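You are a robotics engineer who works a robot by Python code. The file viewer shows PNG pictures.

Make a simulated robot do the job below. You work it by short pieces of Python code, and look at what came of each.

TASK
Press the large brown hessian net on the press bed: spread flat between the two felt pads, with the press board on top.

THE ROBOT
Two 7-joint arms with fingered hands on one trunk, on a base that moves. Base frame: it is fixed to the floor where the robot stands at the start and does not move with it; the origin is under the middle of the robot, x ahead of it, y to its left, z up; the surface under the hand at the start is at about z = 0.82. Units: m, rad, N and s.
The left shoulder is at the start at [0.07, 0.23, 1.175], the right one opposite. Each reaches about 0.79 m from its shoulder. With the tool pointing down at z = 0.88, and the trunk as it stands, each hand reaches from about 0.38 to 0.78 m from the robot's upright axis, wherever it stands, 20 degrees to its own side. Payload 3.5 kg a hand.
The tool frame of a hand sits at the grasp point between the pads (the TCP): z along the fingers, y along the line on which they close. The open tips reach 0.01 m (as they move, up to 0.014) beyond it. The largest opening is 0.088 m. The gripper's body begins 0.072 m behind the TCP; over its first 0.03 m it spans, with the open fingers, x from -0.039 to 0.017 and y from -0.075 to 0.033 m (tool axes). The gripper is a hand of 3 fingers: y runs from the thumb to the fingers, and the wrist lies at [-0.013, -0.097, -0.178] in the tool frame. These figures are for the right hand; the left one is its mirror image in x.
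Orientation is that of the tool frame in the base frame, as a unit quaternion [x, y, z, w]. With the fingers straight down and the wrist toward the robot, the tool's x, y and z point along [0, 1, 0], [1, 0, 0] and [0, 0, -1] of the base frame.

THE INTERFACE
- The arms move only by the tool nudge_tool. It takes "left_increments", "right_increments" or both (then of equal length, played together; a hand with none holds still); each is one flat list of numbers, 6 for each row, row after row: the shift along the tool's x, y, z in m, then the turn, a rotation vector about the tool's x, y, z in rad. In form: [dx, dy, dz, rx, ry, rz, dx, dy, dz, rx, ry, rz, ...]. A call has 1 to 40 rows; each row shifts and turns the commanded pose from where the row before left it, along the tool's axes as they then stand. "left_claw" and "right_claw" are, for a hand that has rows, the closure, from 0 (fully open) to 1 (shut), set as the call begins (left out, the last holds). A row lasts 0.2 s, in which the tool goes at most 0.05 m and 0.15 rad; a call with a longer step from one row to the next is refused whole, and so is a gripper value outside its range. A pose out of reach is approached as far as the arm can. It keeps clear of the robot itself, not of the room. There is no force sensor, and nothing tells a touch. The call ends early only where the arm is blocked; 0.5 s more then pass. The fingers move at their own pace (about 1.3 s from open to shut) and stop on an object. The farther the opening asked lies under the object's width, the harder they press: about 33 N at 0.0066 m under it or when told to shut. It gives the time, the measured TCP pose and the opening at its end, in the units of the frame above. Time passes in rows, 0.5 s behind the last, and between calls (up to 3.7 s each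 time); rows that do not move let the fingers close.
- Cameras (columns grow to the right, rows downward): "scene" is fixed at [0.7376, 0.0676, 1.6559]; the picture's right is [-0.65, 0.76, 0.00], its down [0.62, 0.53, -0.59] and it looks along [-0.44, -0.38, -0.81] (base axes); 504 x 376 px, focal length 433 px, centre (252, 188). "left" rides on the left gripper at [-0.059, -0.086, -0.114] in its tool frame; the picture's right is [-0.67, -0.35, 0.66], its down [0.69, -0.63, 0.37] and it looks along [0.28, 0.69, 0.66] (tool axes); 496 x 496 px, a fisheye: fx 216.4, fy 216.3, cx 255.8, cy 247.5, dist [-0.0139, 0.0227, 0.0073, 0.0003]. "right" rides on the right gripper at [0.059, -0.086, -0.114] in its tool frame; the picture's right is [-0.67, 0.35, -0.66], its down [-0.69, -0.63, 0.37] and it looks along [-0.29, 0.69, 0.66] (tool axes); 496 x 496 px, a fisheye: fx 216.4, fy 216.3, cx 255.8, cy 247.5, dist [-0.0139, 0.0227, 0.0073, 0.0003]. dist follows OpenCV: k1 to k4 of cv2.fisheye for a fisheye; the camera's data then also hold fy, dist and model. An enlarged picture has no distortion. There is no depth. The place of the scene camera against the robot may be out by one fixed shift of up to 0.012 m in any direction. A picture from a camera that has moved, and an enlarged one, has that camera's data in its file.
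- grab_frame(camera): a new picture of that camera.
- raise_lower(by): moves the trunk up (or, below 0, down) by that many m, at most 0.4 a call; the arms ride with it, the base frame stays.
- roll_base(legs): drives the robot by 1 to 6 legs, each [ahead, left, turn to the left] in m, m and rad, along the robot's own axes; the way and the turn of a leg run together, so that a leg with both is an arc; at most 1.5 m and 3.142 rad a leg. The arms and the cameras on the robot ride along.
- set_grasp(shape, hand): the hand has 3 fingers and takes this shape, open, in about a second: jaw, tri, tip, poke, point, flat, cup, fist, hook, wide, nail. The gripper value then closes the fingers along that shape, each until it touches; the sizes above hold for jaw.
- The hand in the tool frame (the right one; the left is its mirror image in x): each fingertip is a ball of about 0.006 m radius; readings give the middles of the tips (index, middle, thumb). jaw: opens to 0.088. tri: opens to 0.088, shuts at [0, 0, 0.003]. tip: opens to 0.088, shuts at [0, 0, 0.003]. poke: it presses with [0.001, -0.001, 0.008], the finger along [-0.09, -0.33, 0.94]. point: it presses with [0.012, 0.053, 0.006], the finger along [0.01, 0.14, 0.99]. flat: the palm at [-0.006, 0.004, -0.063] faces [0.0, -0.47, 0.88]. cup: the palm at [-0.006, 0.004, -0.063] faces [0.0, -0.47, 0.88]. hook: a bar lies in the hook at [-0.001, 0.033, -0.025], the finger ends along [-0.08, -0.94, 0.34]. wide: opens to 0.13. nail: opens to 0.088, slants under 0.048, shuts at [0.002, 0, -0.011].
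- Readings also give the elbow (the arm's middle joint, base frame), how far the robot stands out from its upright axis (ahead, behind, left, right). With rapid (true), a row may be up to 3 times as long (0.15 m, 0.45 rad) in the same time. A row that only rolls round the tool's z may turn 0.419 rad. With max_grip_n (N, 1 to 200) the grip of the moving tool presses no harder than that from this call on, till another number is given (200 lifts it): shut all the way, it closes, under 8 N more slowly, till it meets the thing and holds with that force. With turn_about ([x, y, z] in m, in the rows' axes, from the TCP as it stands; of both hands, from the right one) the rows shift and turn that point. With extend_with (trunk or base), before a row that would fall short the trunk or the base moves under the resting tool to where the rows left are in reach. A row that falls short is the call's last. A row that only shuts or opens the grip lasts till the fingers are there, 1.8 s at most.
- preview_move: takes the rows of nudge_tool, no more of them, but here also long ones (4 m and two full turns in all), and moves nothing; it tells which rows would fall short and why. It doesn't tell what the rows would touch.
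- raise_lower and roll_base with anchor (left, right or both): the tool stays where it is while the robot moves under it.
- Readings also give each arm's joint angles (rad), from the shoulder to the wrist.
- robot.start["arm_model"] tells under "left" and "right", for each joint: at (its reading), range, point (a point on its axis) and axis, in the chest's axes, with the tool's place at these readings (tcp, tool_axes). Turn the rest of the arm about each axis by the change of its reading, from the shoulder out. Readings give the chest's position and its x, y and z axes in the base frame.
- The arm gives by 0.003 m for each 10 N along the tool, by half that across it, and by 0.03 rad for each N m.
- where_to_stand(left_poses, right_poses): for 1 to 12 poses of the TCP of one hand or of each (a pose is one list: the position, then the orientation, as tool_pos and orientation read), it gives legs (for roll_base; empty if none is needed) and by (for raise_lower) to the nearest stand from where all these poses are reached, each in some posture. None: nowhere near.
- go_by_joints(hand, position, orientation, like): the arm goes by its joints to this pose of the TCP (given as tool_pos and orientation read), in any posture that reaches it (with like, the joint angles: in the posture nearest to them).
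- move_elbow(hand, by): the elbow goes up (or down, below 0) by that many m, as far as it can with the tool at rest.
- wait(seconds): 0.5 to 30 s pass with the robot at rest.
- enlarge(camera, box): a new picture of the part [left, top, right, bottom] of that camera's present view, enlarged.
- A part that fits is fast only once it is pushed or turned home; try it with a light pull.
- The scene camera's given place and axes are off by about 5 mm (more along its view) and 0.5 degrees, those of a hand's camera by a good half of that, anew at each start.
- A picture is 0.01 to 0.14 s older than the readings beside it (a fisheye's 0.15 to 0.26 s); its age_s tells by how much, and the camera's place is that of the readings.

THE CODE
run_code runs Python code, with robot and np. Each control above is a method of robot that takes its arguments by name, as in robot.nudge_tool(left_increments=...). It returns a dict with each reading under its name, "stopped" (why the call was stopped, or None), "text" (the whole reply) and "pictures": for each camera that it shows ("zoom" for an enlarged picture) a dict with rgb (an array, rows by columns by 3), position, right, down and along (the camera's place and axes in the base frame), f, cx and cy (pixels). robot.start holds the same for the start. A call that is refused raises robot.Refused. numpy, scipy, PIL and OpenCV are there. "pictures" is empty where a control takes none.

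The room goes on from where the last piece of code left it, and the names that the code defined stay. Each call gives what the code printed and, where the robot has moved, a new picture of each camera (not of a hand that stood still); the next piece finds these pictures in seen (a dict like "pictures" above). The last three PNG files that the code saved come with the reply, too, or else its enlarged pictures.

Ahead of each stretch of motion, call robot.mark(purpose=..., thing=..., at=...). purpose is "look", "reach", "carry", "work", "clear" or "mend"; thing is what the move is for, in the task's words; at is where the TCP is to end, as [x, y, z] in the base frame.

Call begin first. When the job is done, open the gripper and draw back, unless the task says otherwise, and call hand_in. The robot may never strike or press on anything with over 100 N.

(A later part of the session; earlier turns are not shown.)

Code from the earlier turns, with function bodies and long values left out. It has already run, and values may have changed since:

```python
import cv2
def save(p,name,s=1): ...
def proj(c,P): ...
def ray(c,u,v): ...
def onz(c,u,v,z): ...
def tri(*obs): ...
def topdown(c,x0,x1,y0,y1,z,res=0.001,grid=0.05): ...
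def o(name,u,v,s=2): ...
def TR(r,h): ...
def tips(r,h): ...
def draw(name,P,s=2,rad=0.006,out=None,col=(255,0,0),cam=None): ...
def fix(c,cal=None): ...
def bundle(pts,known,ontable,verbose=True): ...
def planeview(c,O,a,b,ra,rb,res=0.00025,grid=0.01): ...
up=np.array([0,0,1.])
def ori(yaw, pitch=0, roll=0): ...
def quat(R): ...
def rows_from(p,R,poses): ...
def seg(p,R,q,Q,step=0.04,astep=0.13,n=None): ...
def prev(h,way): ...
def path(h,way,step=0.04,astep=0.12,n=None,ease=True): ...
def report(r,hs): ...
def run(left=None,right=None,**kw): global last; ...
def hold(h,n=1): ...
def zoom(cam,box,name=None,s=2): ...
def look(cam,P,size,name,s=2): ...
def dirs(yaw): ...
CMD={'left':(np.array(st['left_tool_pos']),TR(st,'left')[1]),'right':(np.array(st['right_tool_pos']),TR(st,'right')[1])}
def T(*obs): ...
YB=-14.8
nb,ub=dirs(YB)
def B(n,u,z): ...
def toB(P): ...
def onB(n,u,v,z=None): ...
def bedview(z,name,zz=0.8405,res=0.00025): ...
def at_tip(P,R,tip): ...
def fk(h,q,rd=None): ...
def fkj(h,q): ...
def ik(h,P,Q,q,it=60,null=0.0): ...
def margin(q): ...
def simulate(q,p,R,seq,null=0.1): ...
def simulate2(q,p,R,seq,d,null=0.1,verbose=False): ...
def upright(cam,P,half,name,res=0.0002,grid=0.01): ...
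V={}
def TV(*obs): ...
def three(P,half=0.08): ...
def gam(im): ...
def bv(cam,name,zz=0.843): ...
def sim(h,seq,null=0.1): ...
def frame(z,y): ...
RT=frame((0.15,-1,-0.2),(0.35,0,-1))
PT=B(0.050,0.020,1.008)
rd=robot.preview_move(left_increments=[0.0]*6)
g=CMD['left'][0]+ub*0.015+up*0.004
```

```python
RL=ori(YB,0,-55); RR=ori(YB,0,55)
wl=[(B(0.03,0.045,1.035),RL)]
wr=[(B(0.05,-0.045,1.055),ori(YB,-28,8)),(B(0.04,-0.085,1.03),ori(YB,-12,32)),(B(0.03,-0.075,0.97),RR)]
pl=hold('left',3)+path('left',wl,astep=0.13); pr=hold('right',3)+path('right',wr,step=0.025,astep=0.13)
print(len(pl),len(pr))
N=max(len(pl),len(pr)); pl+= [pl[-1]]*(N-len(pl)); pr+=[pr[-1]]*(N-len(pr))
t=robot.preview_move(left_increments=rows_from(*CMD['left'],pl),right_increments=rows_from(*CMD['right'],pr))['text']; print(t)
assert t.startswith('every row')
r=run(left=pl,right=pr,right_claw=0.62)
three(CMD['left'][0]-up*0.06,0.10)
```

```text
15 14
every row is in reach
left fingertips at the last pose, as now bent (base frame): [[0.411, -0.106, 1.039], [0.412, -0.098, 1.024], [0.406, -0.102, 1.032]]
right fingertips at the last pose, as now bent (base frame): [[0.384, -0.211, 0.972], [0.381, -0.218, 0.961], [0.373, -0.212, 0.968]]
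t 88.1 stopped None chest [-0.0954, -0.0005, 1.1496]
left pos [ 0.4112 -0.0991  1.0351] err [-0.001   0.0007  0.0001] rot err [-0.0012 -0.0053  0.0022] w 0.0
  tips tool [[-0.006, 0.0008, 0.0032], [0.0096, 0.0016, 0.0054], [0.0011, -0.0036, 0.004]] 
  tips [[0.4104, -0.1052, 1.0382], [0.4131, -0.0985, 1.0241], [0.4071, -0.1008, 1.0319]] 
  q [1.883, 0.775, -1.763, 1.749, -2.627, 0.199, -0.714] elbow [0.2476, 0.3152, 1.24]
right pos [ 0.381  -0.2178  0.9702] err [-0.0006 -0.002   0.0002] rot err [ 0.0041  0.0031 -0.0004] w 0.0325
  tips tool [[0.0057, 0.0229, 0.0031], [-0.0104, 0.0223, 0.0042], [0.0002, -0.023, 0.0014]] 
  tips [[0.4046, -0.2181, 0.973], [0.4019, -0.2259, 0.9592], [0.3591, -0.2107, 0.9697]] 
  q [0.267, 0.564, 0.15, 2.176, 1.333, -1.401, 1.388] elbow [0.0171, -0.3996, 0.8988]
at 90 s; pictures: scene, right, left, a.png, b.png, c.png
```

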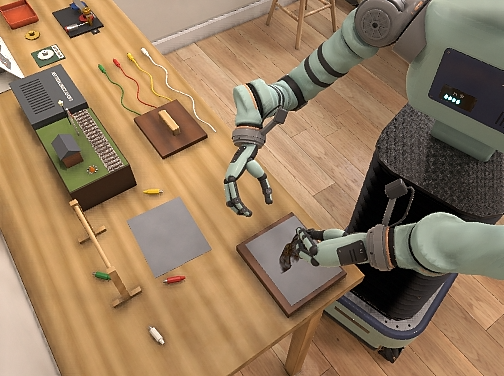

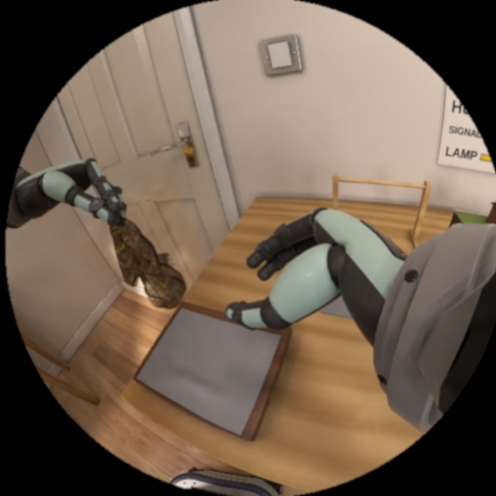

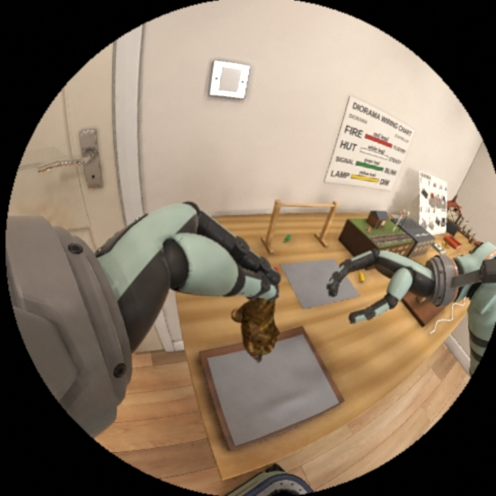

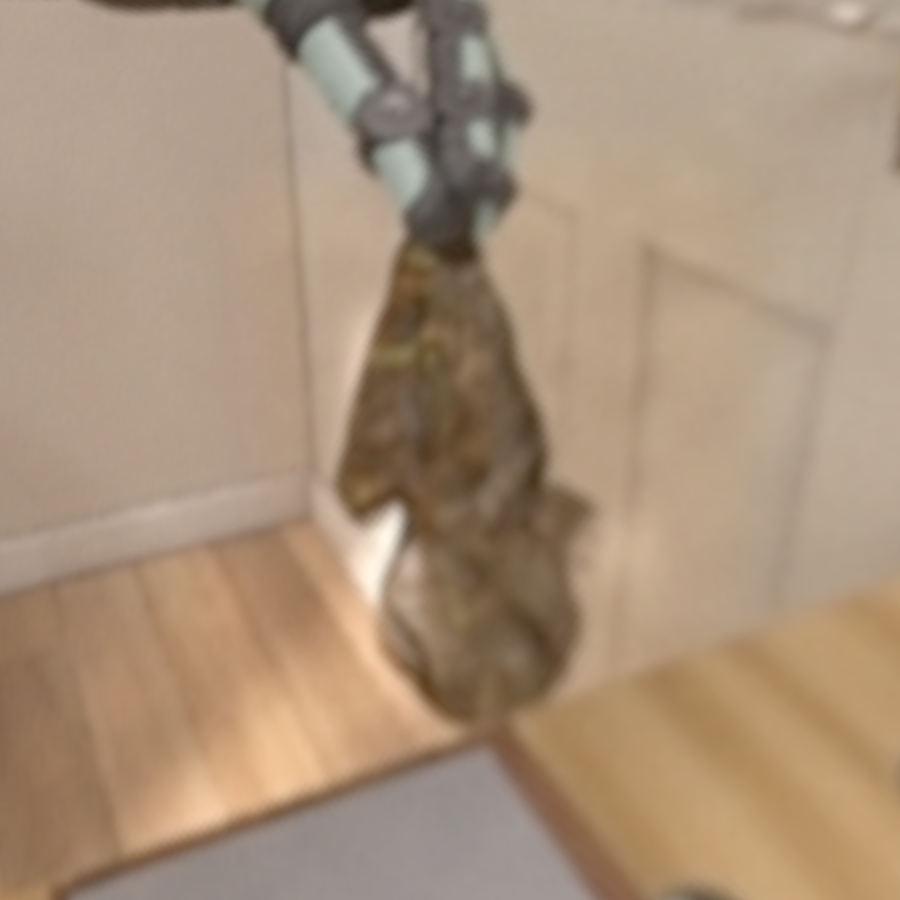

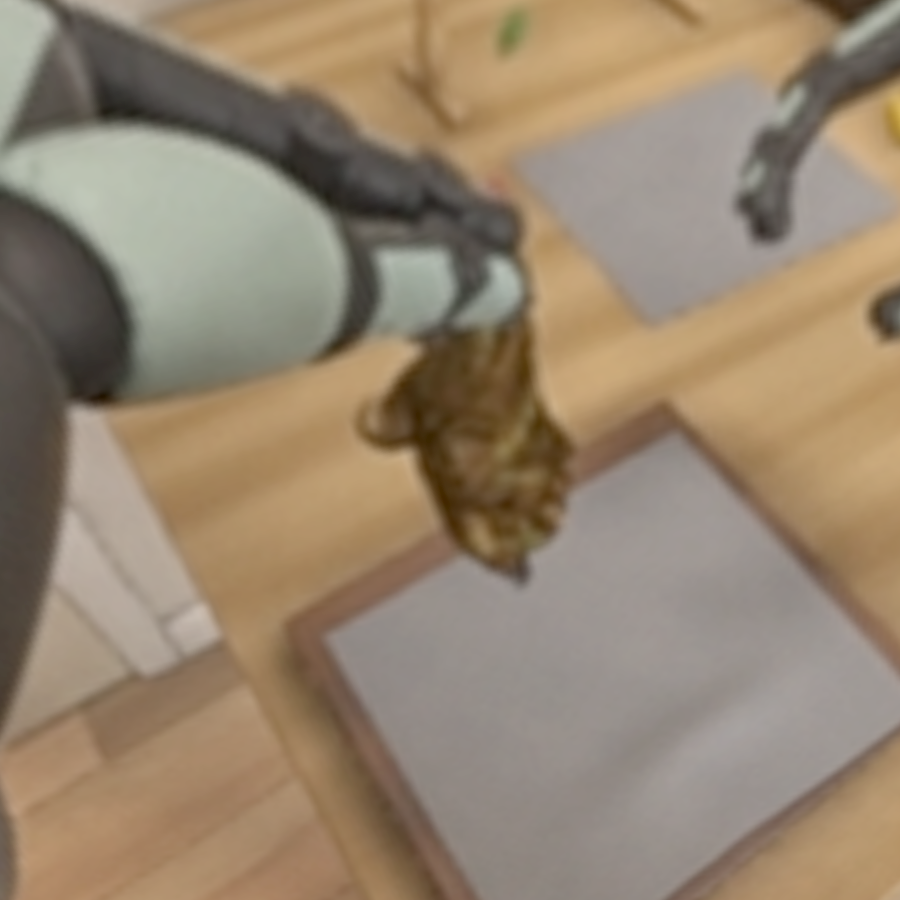

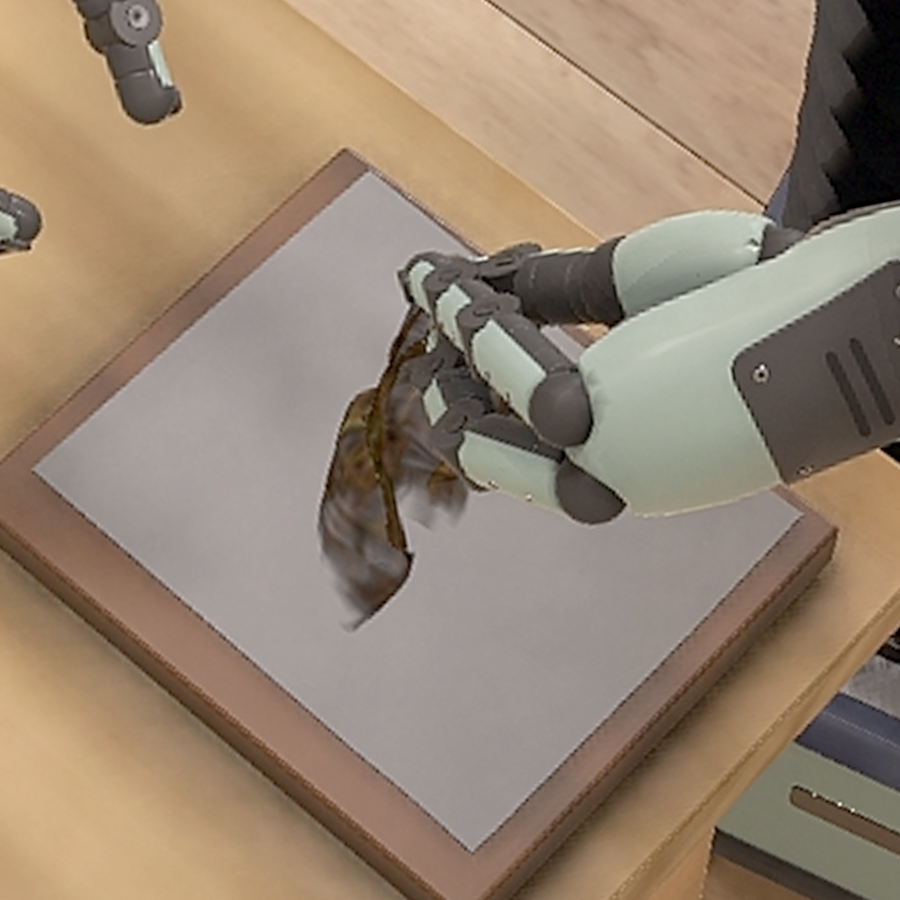

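```python
P=B(0.035,0.045,0.975)
upright('right',P,0.06,'a',res=0.06/480); upright('left',P,0.045,'b',res=0.045/480); upright('scene',P,0.05,'c',res=0.05/480)
```

```text
at 96 s; pictures: a.png, b.png, c.png
```

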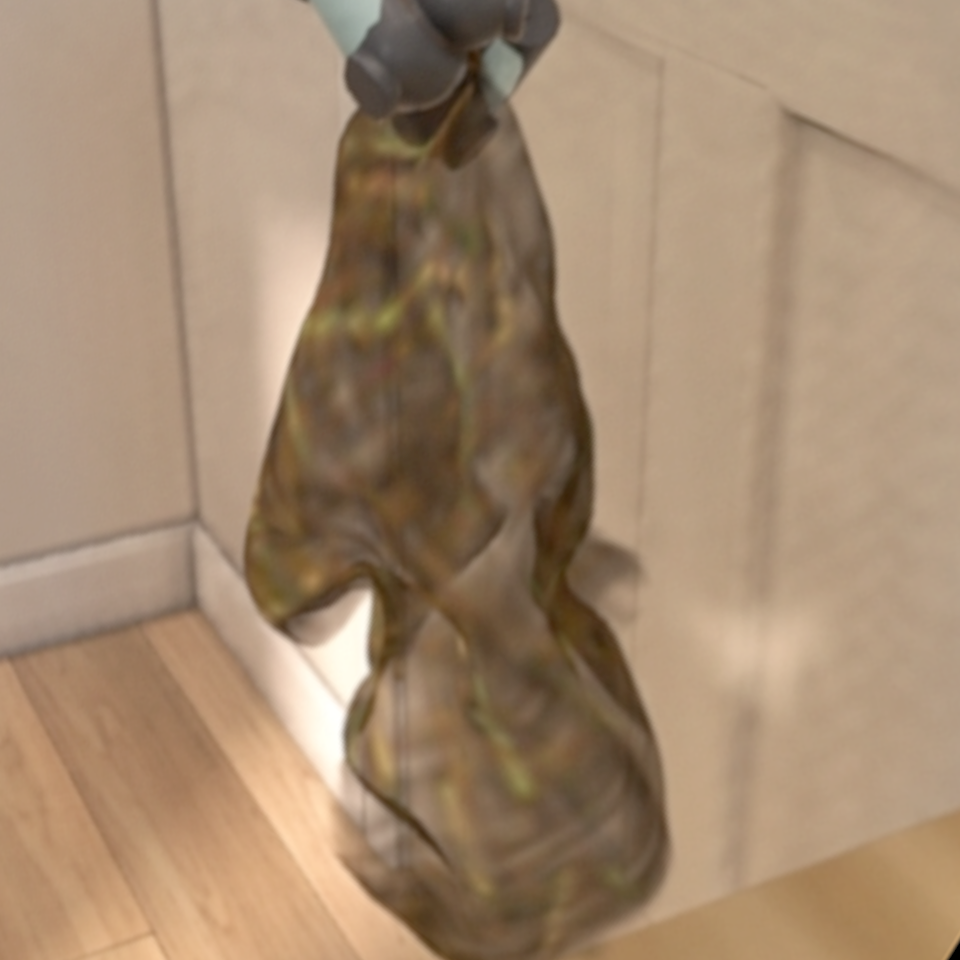

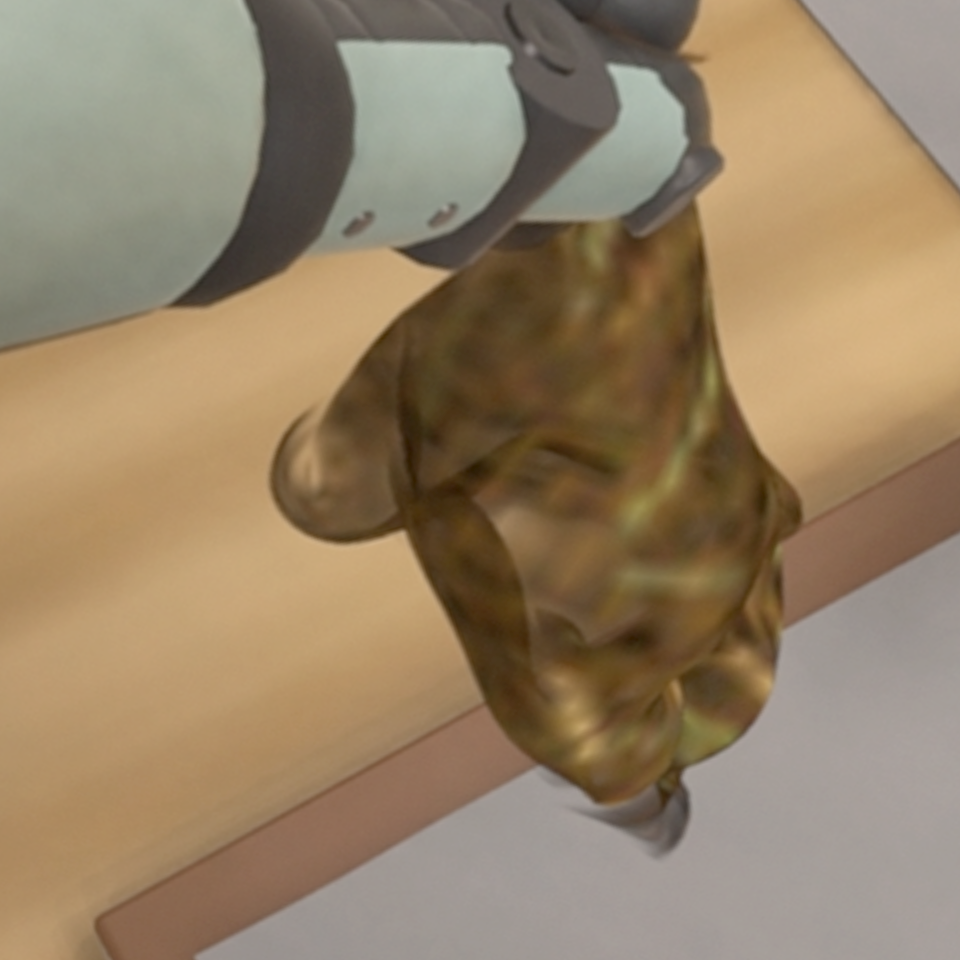

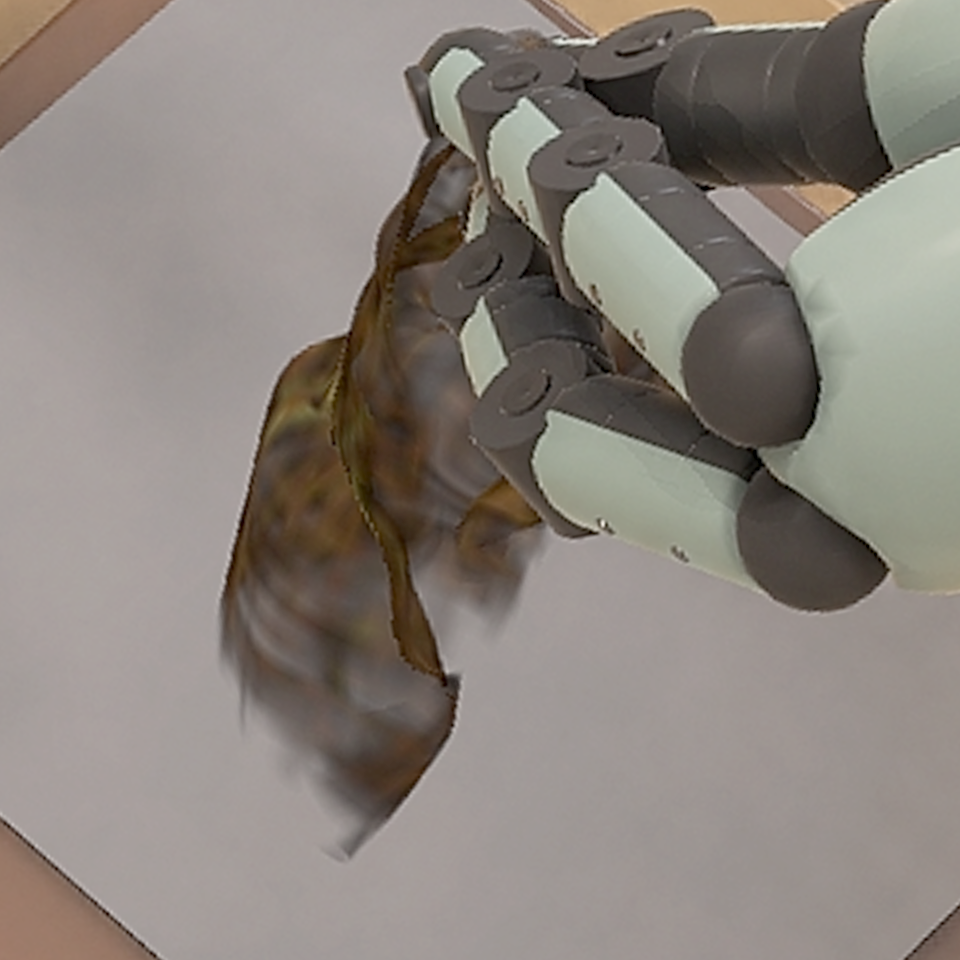

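```python
P=B(0.035,0.045,0.965)
i0=upright('right',P,0.075,'a',res=0.075/250); j0=upright('scene',P,0.075,'c',res=0.075/250)
r=robot.wait(seconds=6); last=r; print(r['time'],r['left_fingertips'])
i1=upright('right',P,0.075,'a',res=0.075/250); j1=upright('scene',P,0.075,'c',res=0.075/250)
save(np.vstack([np.hstack([i0,i1]),np.hstack([j0,j1])]),'cmp.png')
```

```text
105.9 [[-0.006, 0.0008, 0.0032], [0.0096, 0.0014, 0.0058], [0.0011, -0.0047, 0.0037]]
at 106 s; pictures: scene, a.png, c.png, cmp.png
```

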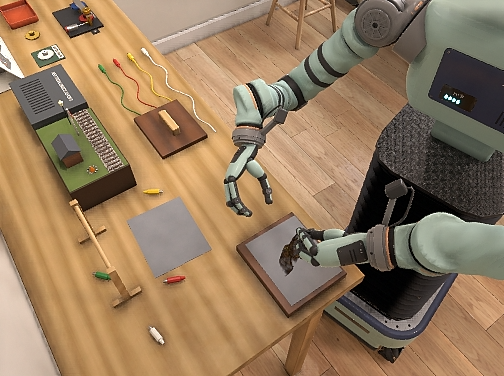

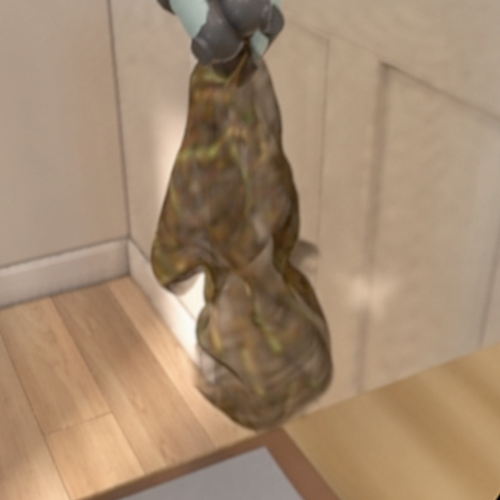

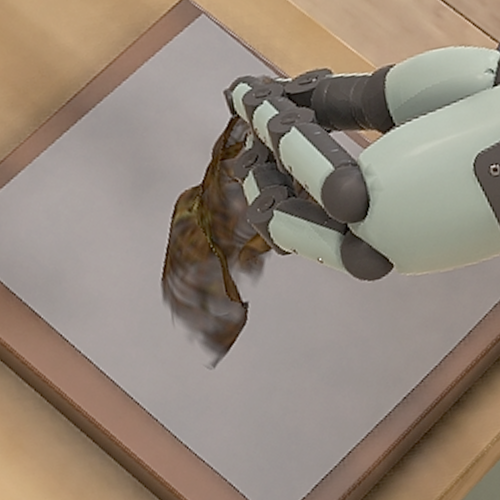

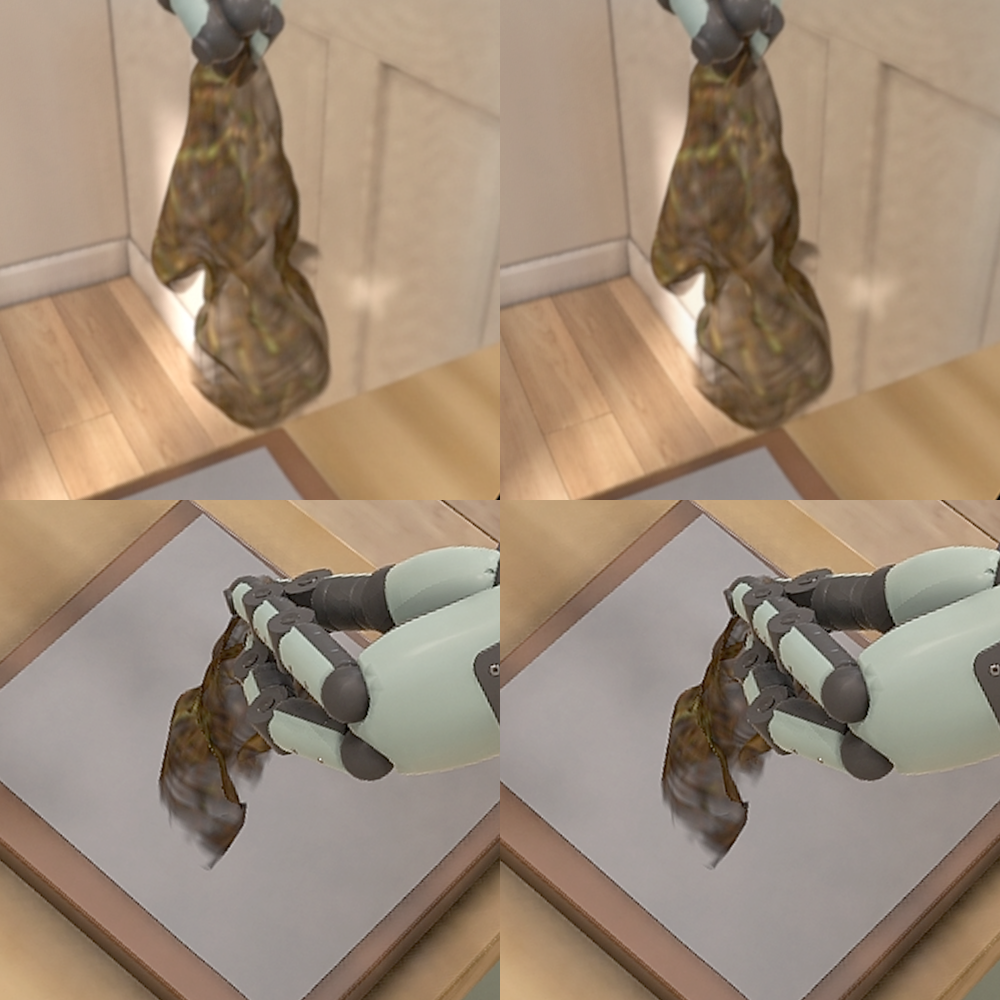

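```python
P=B(0.035,0.045,0.962)
upright('right',P,0.06,'a',res=0.06/480); upright('left',P,0.045,'b',res=0.045/480); upright('scene',P,0.05,'c',res=0.05/480)
for k in 'abc': print(k,toB(V[k]['position']))
```

```text
a [-0.0594 -0.1359  1.0855]
b [-0.0594  0.1034  1.1458]
c [0.2906 0.2817 1.6433]
at 112 s; pictures: a.png, b.png, c.png
```

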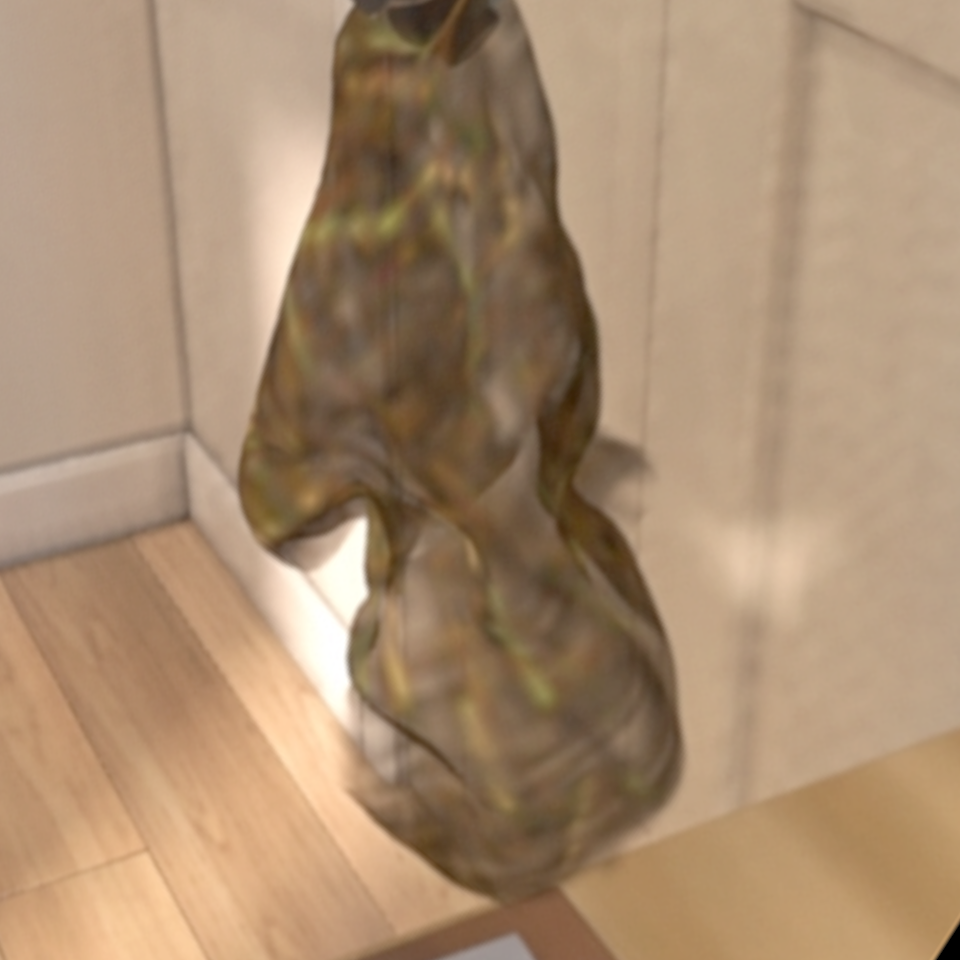

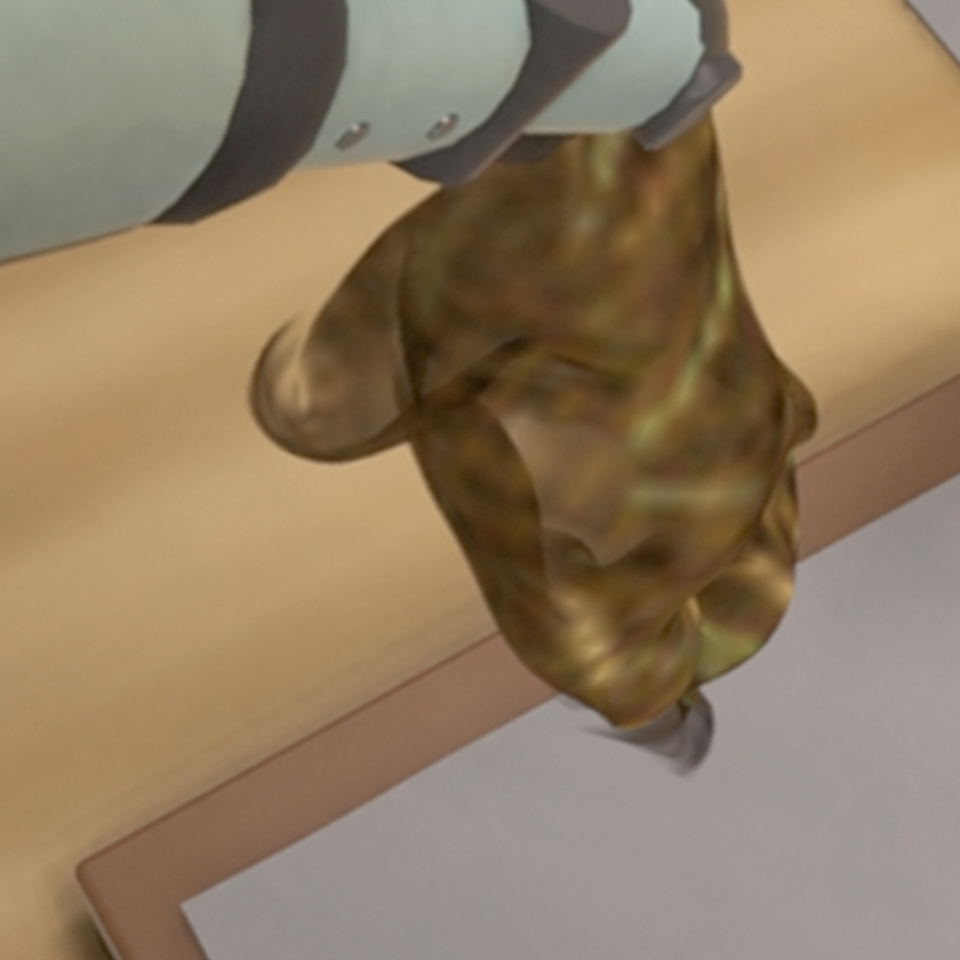

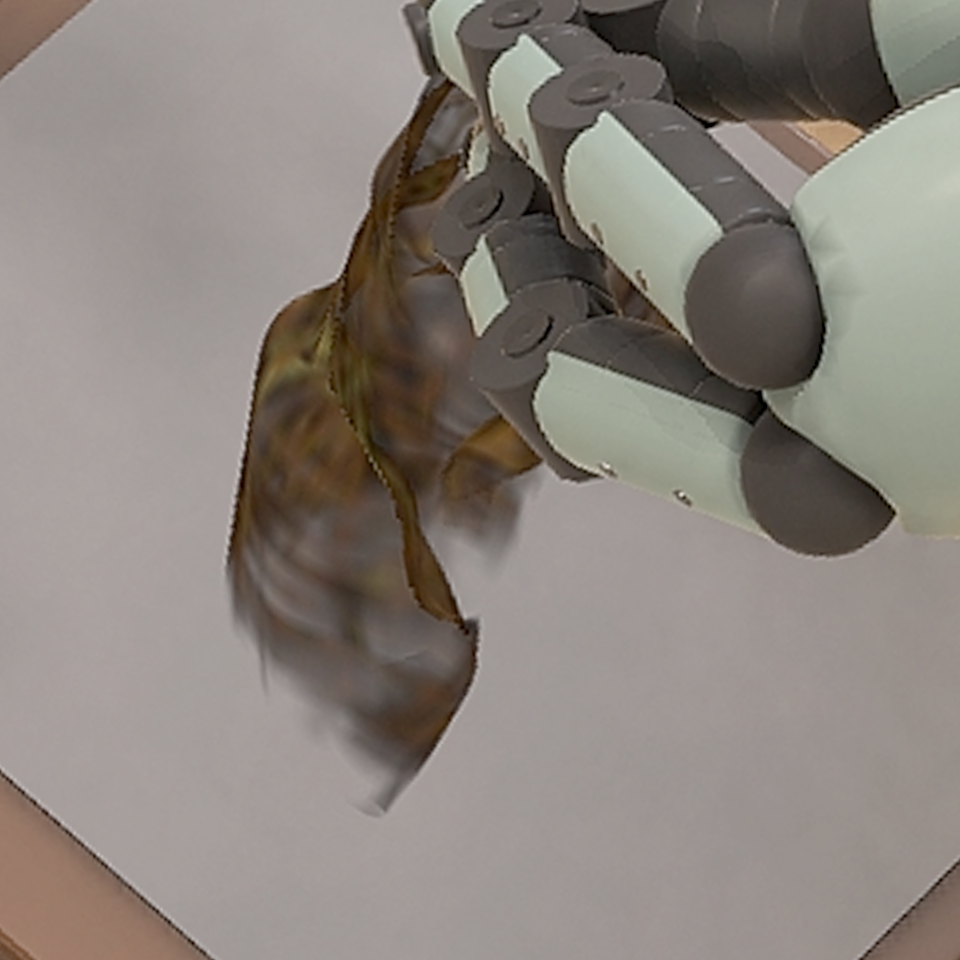

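```python
def epi(src,pp,dst,out,zs=np.arange(0.91,1.03,0.01)):
    im=V[dst]['rgb'].copy(); cols=[(255,0,0),(0,160,255),(0,255,0),(255,0,255),(255,255,0)]
    for (u,v),col in zip(pp,cols):
        L=[proj(V[dst],onz(V[src],u,v,z)) for z in zs]
        for a,b in zip(L[:-1],L[1:]): cv2.line(im,tuple(int(x) for x in a),tuple(int(x) for x in b),col,1)
        for a,z in zip(L,zs): cv2.putText(im,f'{z:.2f}',tuple(int(x) for x in a),0,0.35,col,1)
    save(im,out+'.png')
pp=[(383,810),(476,622),(265,690),(497,570),(230,565)]
epi('c',pp,'a','ea'); epi('c',pp,'b','eb')
print(TV(('c',383,810),('a',652,470)),TV(('c',383,810),('a',652,470),('b',295,325)))
print(TV(('c',497,570),('a',348,790)),TV(('c',497,570),('a',348,790),('b',578,728)))
```

```text
(array([0.0666, 0.0578, 0.9482]), [0.0021, 0.0021]) (array([0.0657, 0.0536, 0.9505]), [0.0059, 0.0005, 0.0056])
(array([0.0203, 0.0416, 0.919 ]), [0.006, 0.006]) (array([0.0215, 0.0408, 0.9208]), [0.005, 0.0073, 0.0027])
at 112 s; pictures: ea.png, eb.png
```

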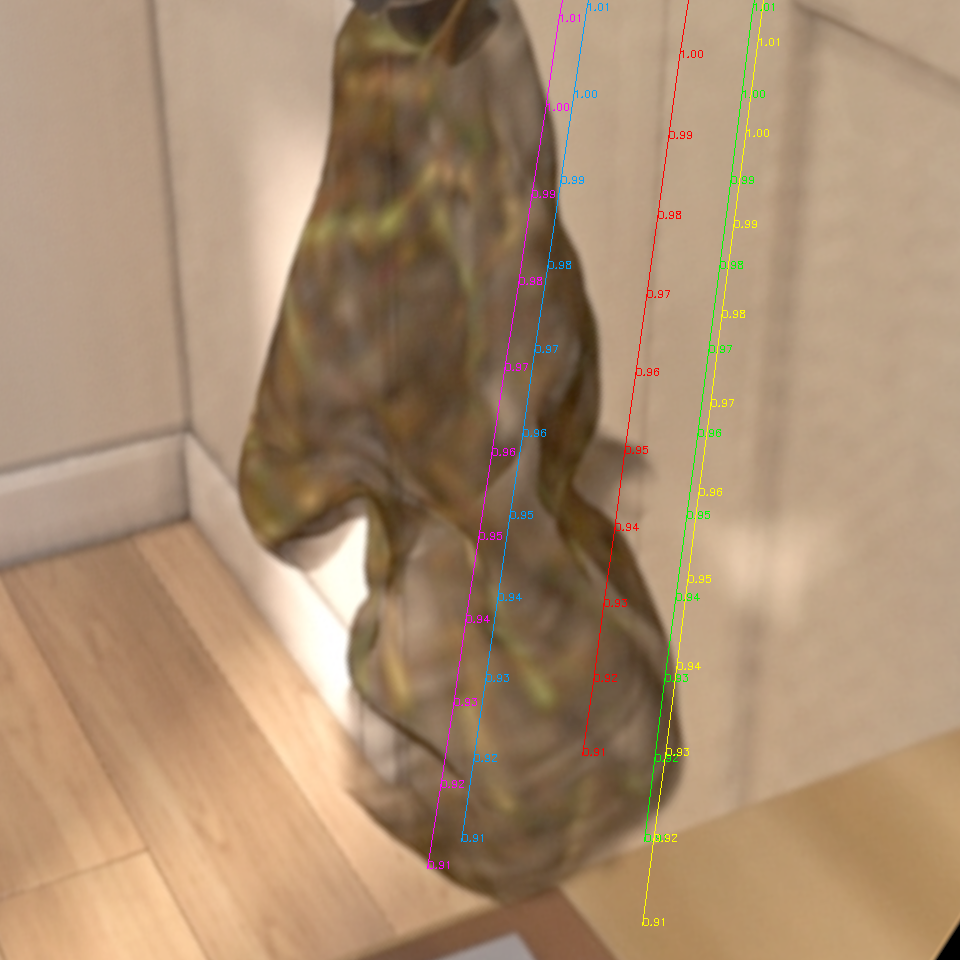

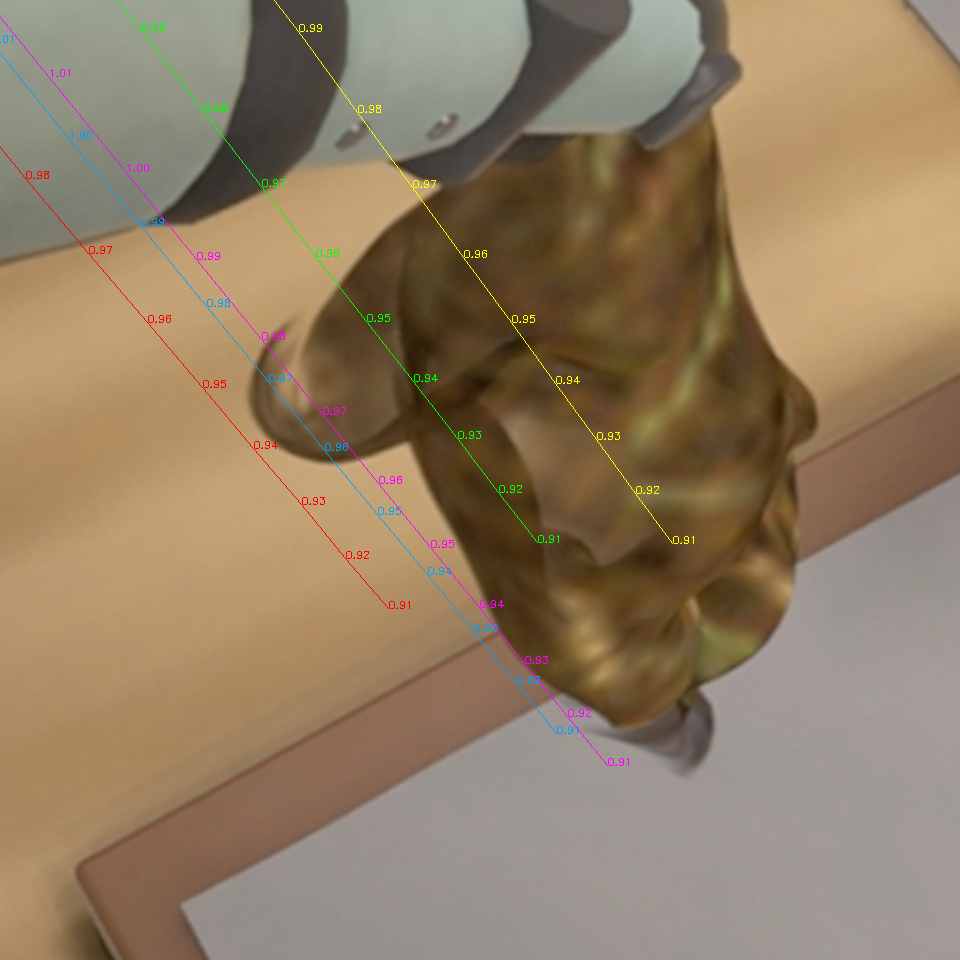

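```python
for yaw,roll,P in ((-90,-35,B(0.0,0.06,1.04)),(-100,-30,B(0.0,0.06,1.04)),(-90,-45,B(-0.01,0.07,1.04))):
    s=[('turn',P,ori(yaw,0,roll)),('spread',B(0.03,0.06,0.96),ori(YB-20,0,-45)),('lay',B(-0.05,0.06,0.86),ori(YB-35,20,-20))]
    sim('left',s); print(prev('left',[x[1:] for x in s]).split('\n')[0])
```

```text
left turn    [ 1.99  0.23 -2.1   0.61 -2.44 -1.78 -0.37] m 0.36 err 0.0 elb [0.25 0.16 1.22] wr [0.5  0.02 1.18]
  left spread  [ 2.    0.54 -2.17  1.41 -2.31 -0.42 -0.83] m 0.34 err 0.0 elb [0.26 0.25 1.25] wr [0.41 0.08 1.08]
  left lay     [ 1.34  0.73 -1.56  1.82 -2.8   0.32 -1.91] m 0.07 err 0.0 elb [0.23 0.35 1.09] wr [0.3  0.09 0.98]
every row is in reach
  left turn    [ 1.95  0.12 -2.06  0.37 -2.41 -2.03 -0.36] m 0.34 err 0.0 elb [0.25 0.13 1.2 ] wr [0.5  0.   1.19]
  left spread  [ 2.    0.54 -2.18  1.41 -2.3  -0.42 -0.84] m 0.34 err 0.0 elb [0.26 0.25 1.25] wr [0.41 0.08 1.08]
  left lay     [ 1.34  0.73 -1.55  1.82 -2.79  0.32 -1.92] m 0.07 err 0.0 elb [0.23 0.35 1.08] wr [0.3  0.09 0.98]
every row is in reach
  left turn    [ 1.88  0.17 -2.    0.39 -2.33 -2.08 -0.11] m 0.36 err 0.0 elb [0.25 0.15 1.18] wr [0.51 0.03 1.16]
  left spread  [ 1.99  0.55 -2.16  1.41 -2.34 -0.41 -0.81] m 0.36 err 0.0 elb [0.26 0.25 1.25] wr [0.41 0.08 1.08]
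  left lay     [ 1.34  0.73 -1.56  1.82 -2.81  0.32 -1.89] m 0.05 err 0.0 elb [0.23 0.35 1.09] wr [0.3  0.09 0.98]
every row is in reach
at 117 s; pictures: scene
```

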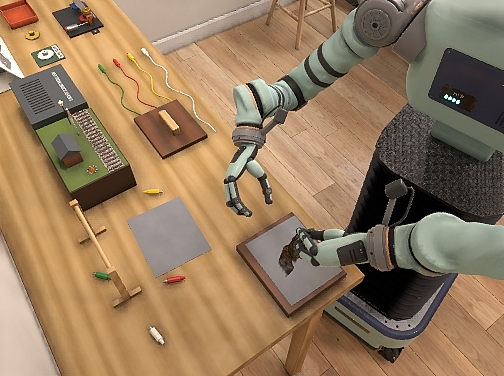

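```python
RL2=ori(-92,0,-25); g=B(0.0,0.055,1.035)
robot.mark(purpose='work',thing='large brown hessian net',at=[float(v) for v in g])
r=run(left=path('left',[(g,RL2)],astep=0.12))
P=g-up*0.07+nb*0.015
upright('right',P,0.07,'a',res=0.07/480); upright('left',P,0.06,'b',res=0.06/480); upright('scene',P,0.06,'c',res=0.06/480)
```

```text
t 119.8 stopped None chest [-0.095, -0.0009, 1.1492]
left pos [ 0.3849 -0.0818  1.0348] err [-0.0009  0.0006 -0.0002] rot err [-0.0006 -0.0007  0.0043] w 0.0
  tips tool [[-0.006, 0.0008, 0.0032], [0.0102, 0.0009, 0.0053], [0.0011, -0.0047, 0.0037]] 
  tips [[0.3781, -0.0824, 1.0344], [0.3919, -0.0829, 1.0257], [0.3845, -0.0771, 1.031]] 
  q [2.096, 0.349, -2.093, 0.913, -2.646, -1.452, -0.606] elbow [0.2479, 0.1794, 1.2644]
at 122 s; pictures: scene, left, a.png, b.png, c.png
```

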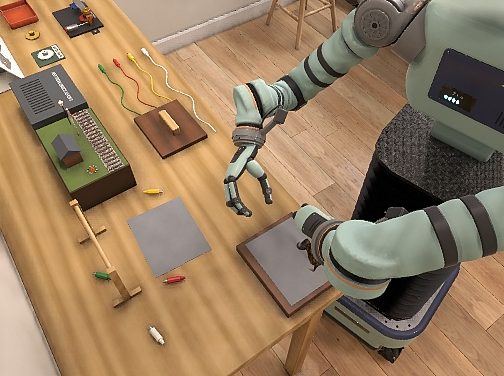

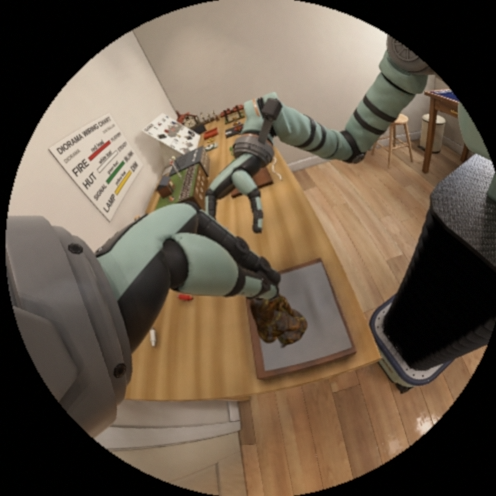

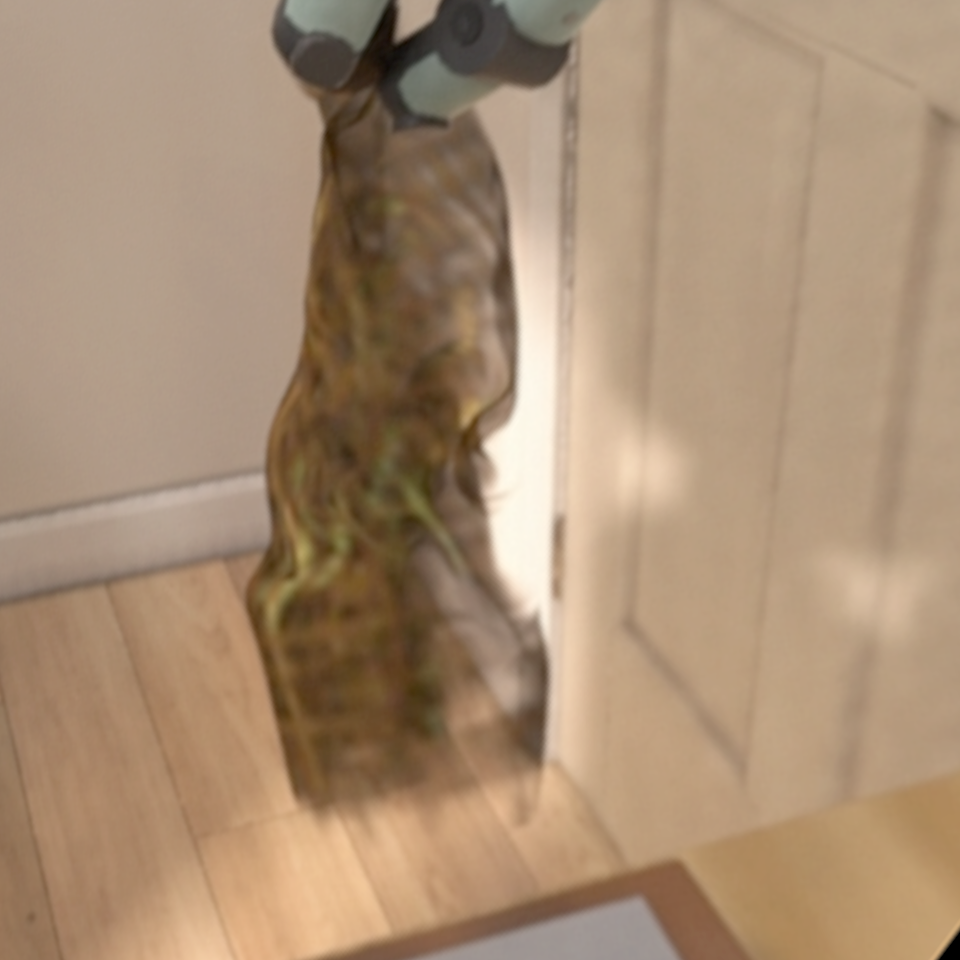

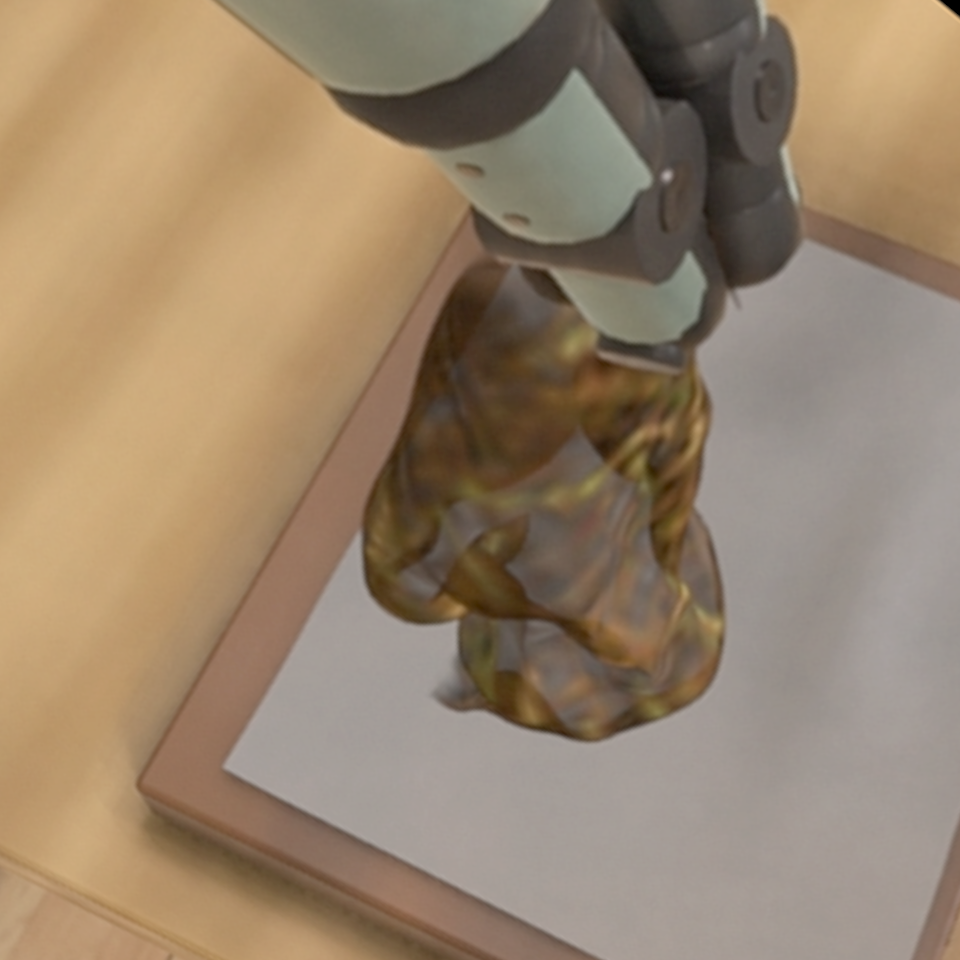

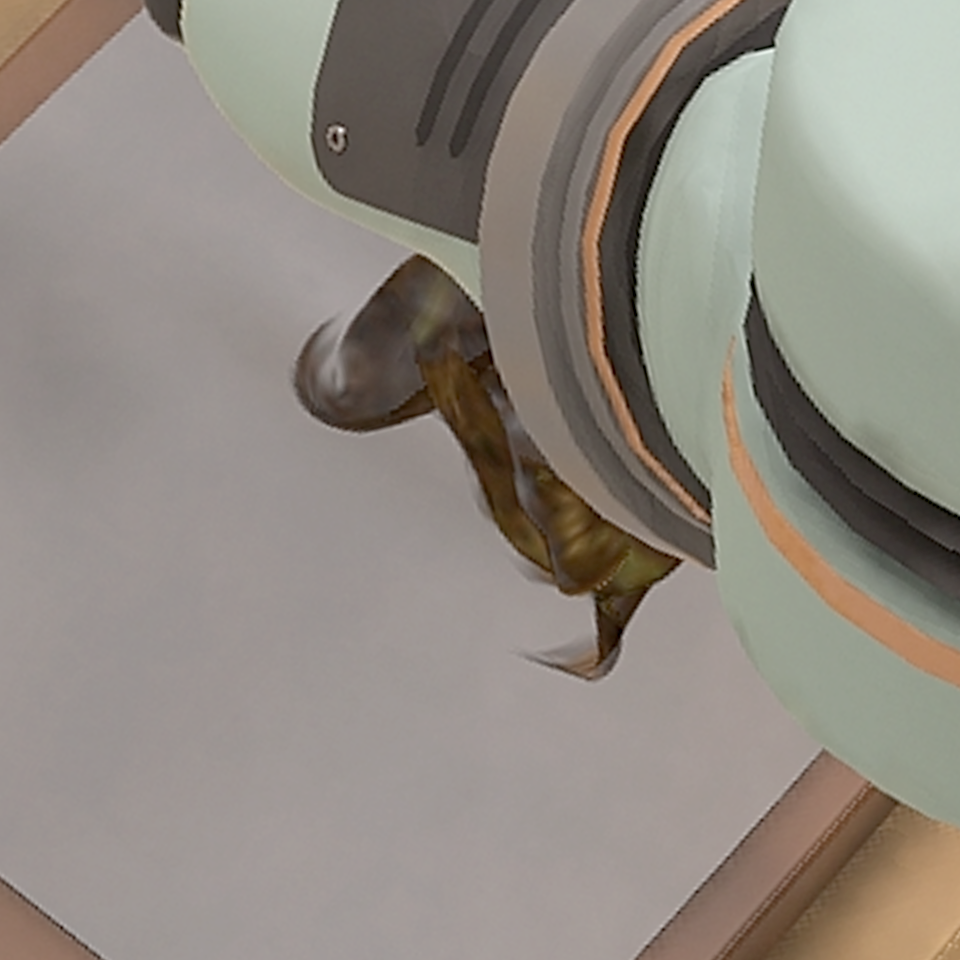

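```python
for cp in ((330,322),(300,362),(296,385),(340,428)):
    print(cp,TV(('c',*cp),('a',523,825)),TV(('c',*cp),('a',536,612)))
print('NR',TV(('c',520,655),('b',434,695)))
pp=[(330,322),(296,385),(345,430),(420,255),(520,655)]
epi('c',pp,'a','ea',np.arange(0.90,0.99,0.01))
upright('right',B(0.025,0.035,0.93),0.03,'a2',res=0.03/400); upright('scene',B(0.025,0.035,0.93),0.03,'c2',res=0.03/400)
```

```text
(330, 322) (array([0.0017, 0.0144, 0.9384]), [0.0034, 0.0034]) (array([0.0098, 0.0247, 0.963 ]), [0.0011, 0.0011])
(300, 362) (array([0.0051, 0.0154, 0.9355]), [0.0006, 0.0006]) (array([0.0132, 0.0258, 0.9607]), [0.0016, 0.0016])
(296, 385) (array([0.0065, 0.0168, 0.9336]), [0.0002, 0.0002]) (array([0.0148, 0.0273, 0.9591]), [0.0024, 0.0024])
(340, 428) (array([0.0074, 0.0229, 0.9286]), [0.0015, 0.0015]) (array([0.0158, 0.0335, 0.9552]), [0.0008, 0.0008])
NR (array([0.0151, 0.0662, 0.9234]), [0.0044, 0.0044])
at 122 s; pictures: ea.png, a2.png, c2.png
```

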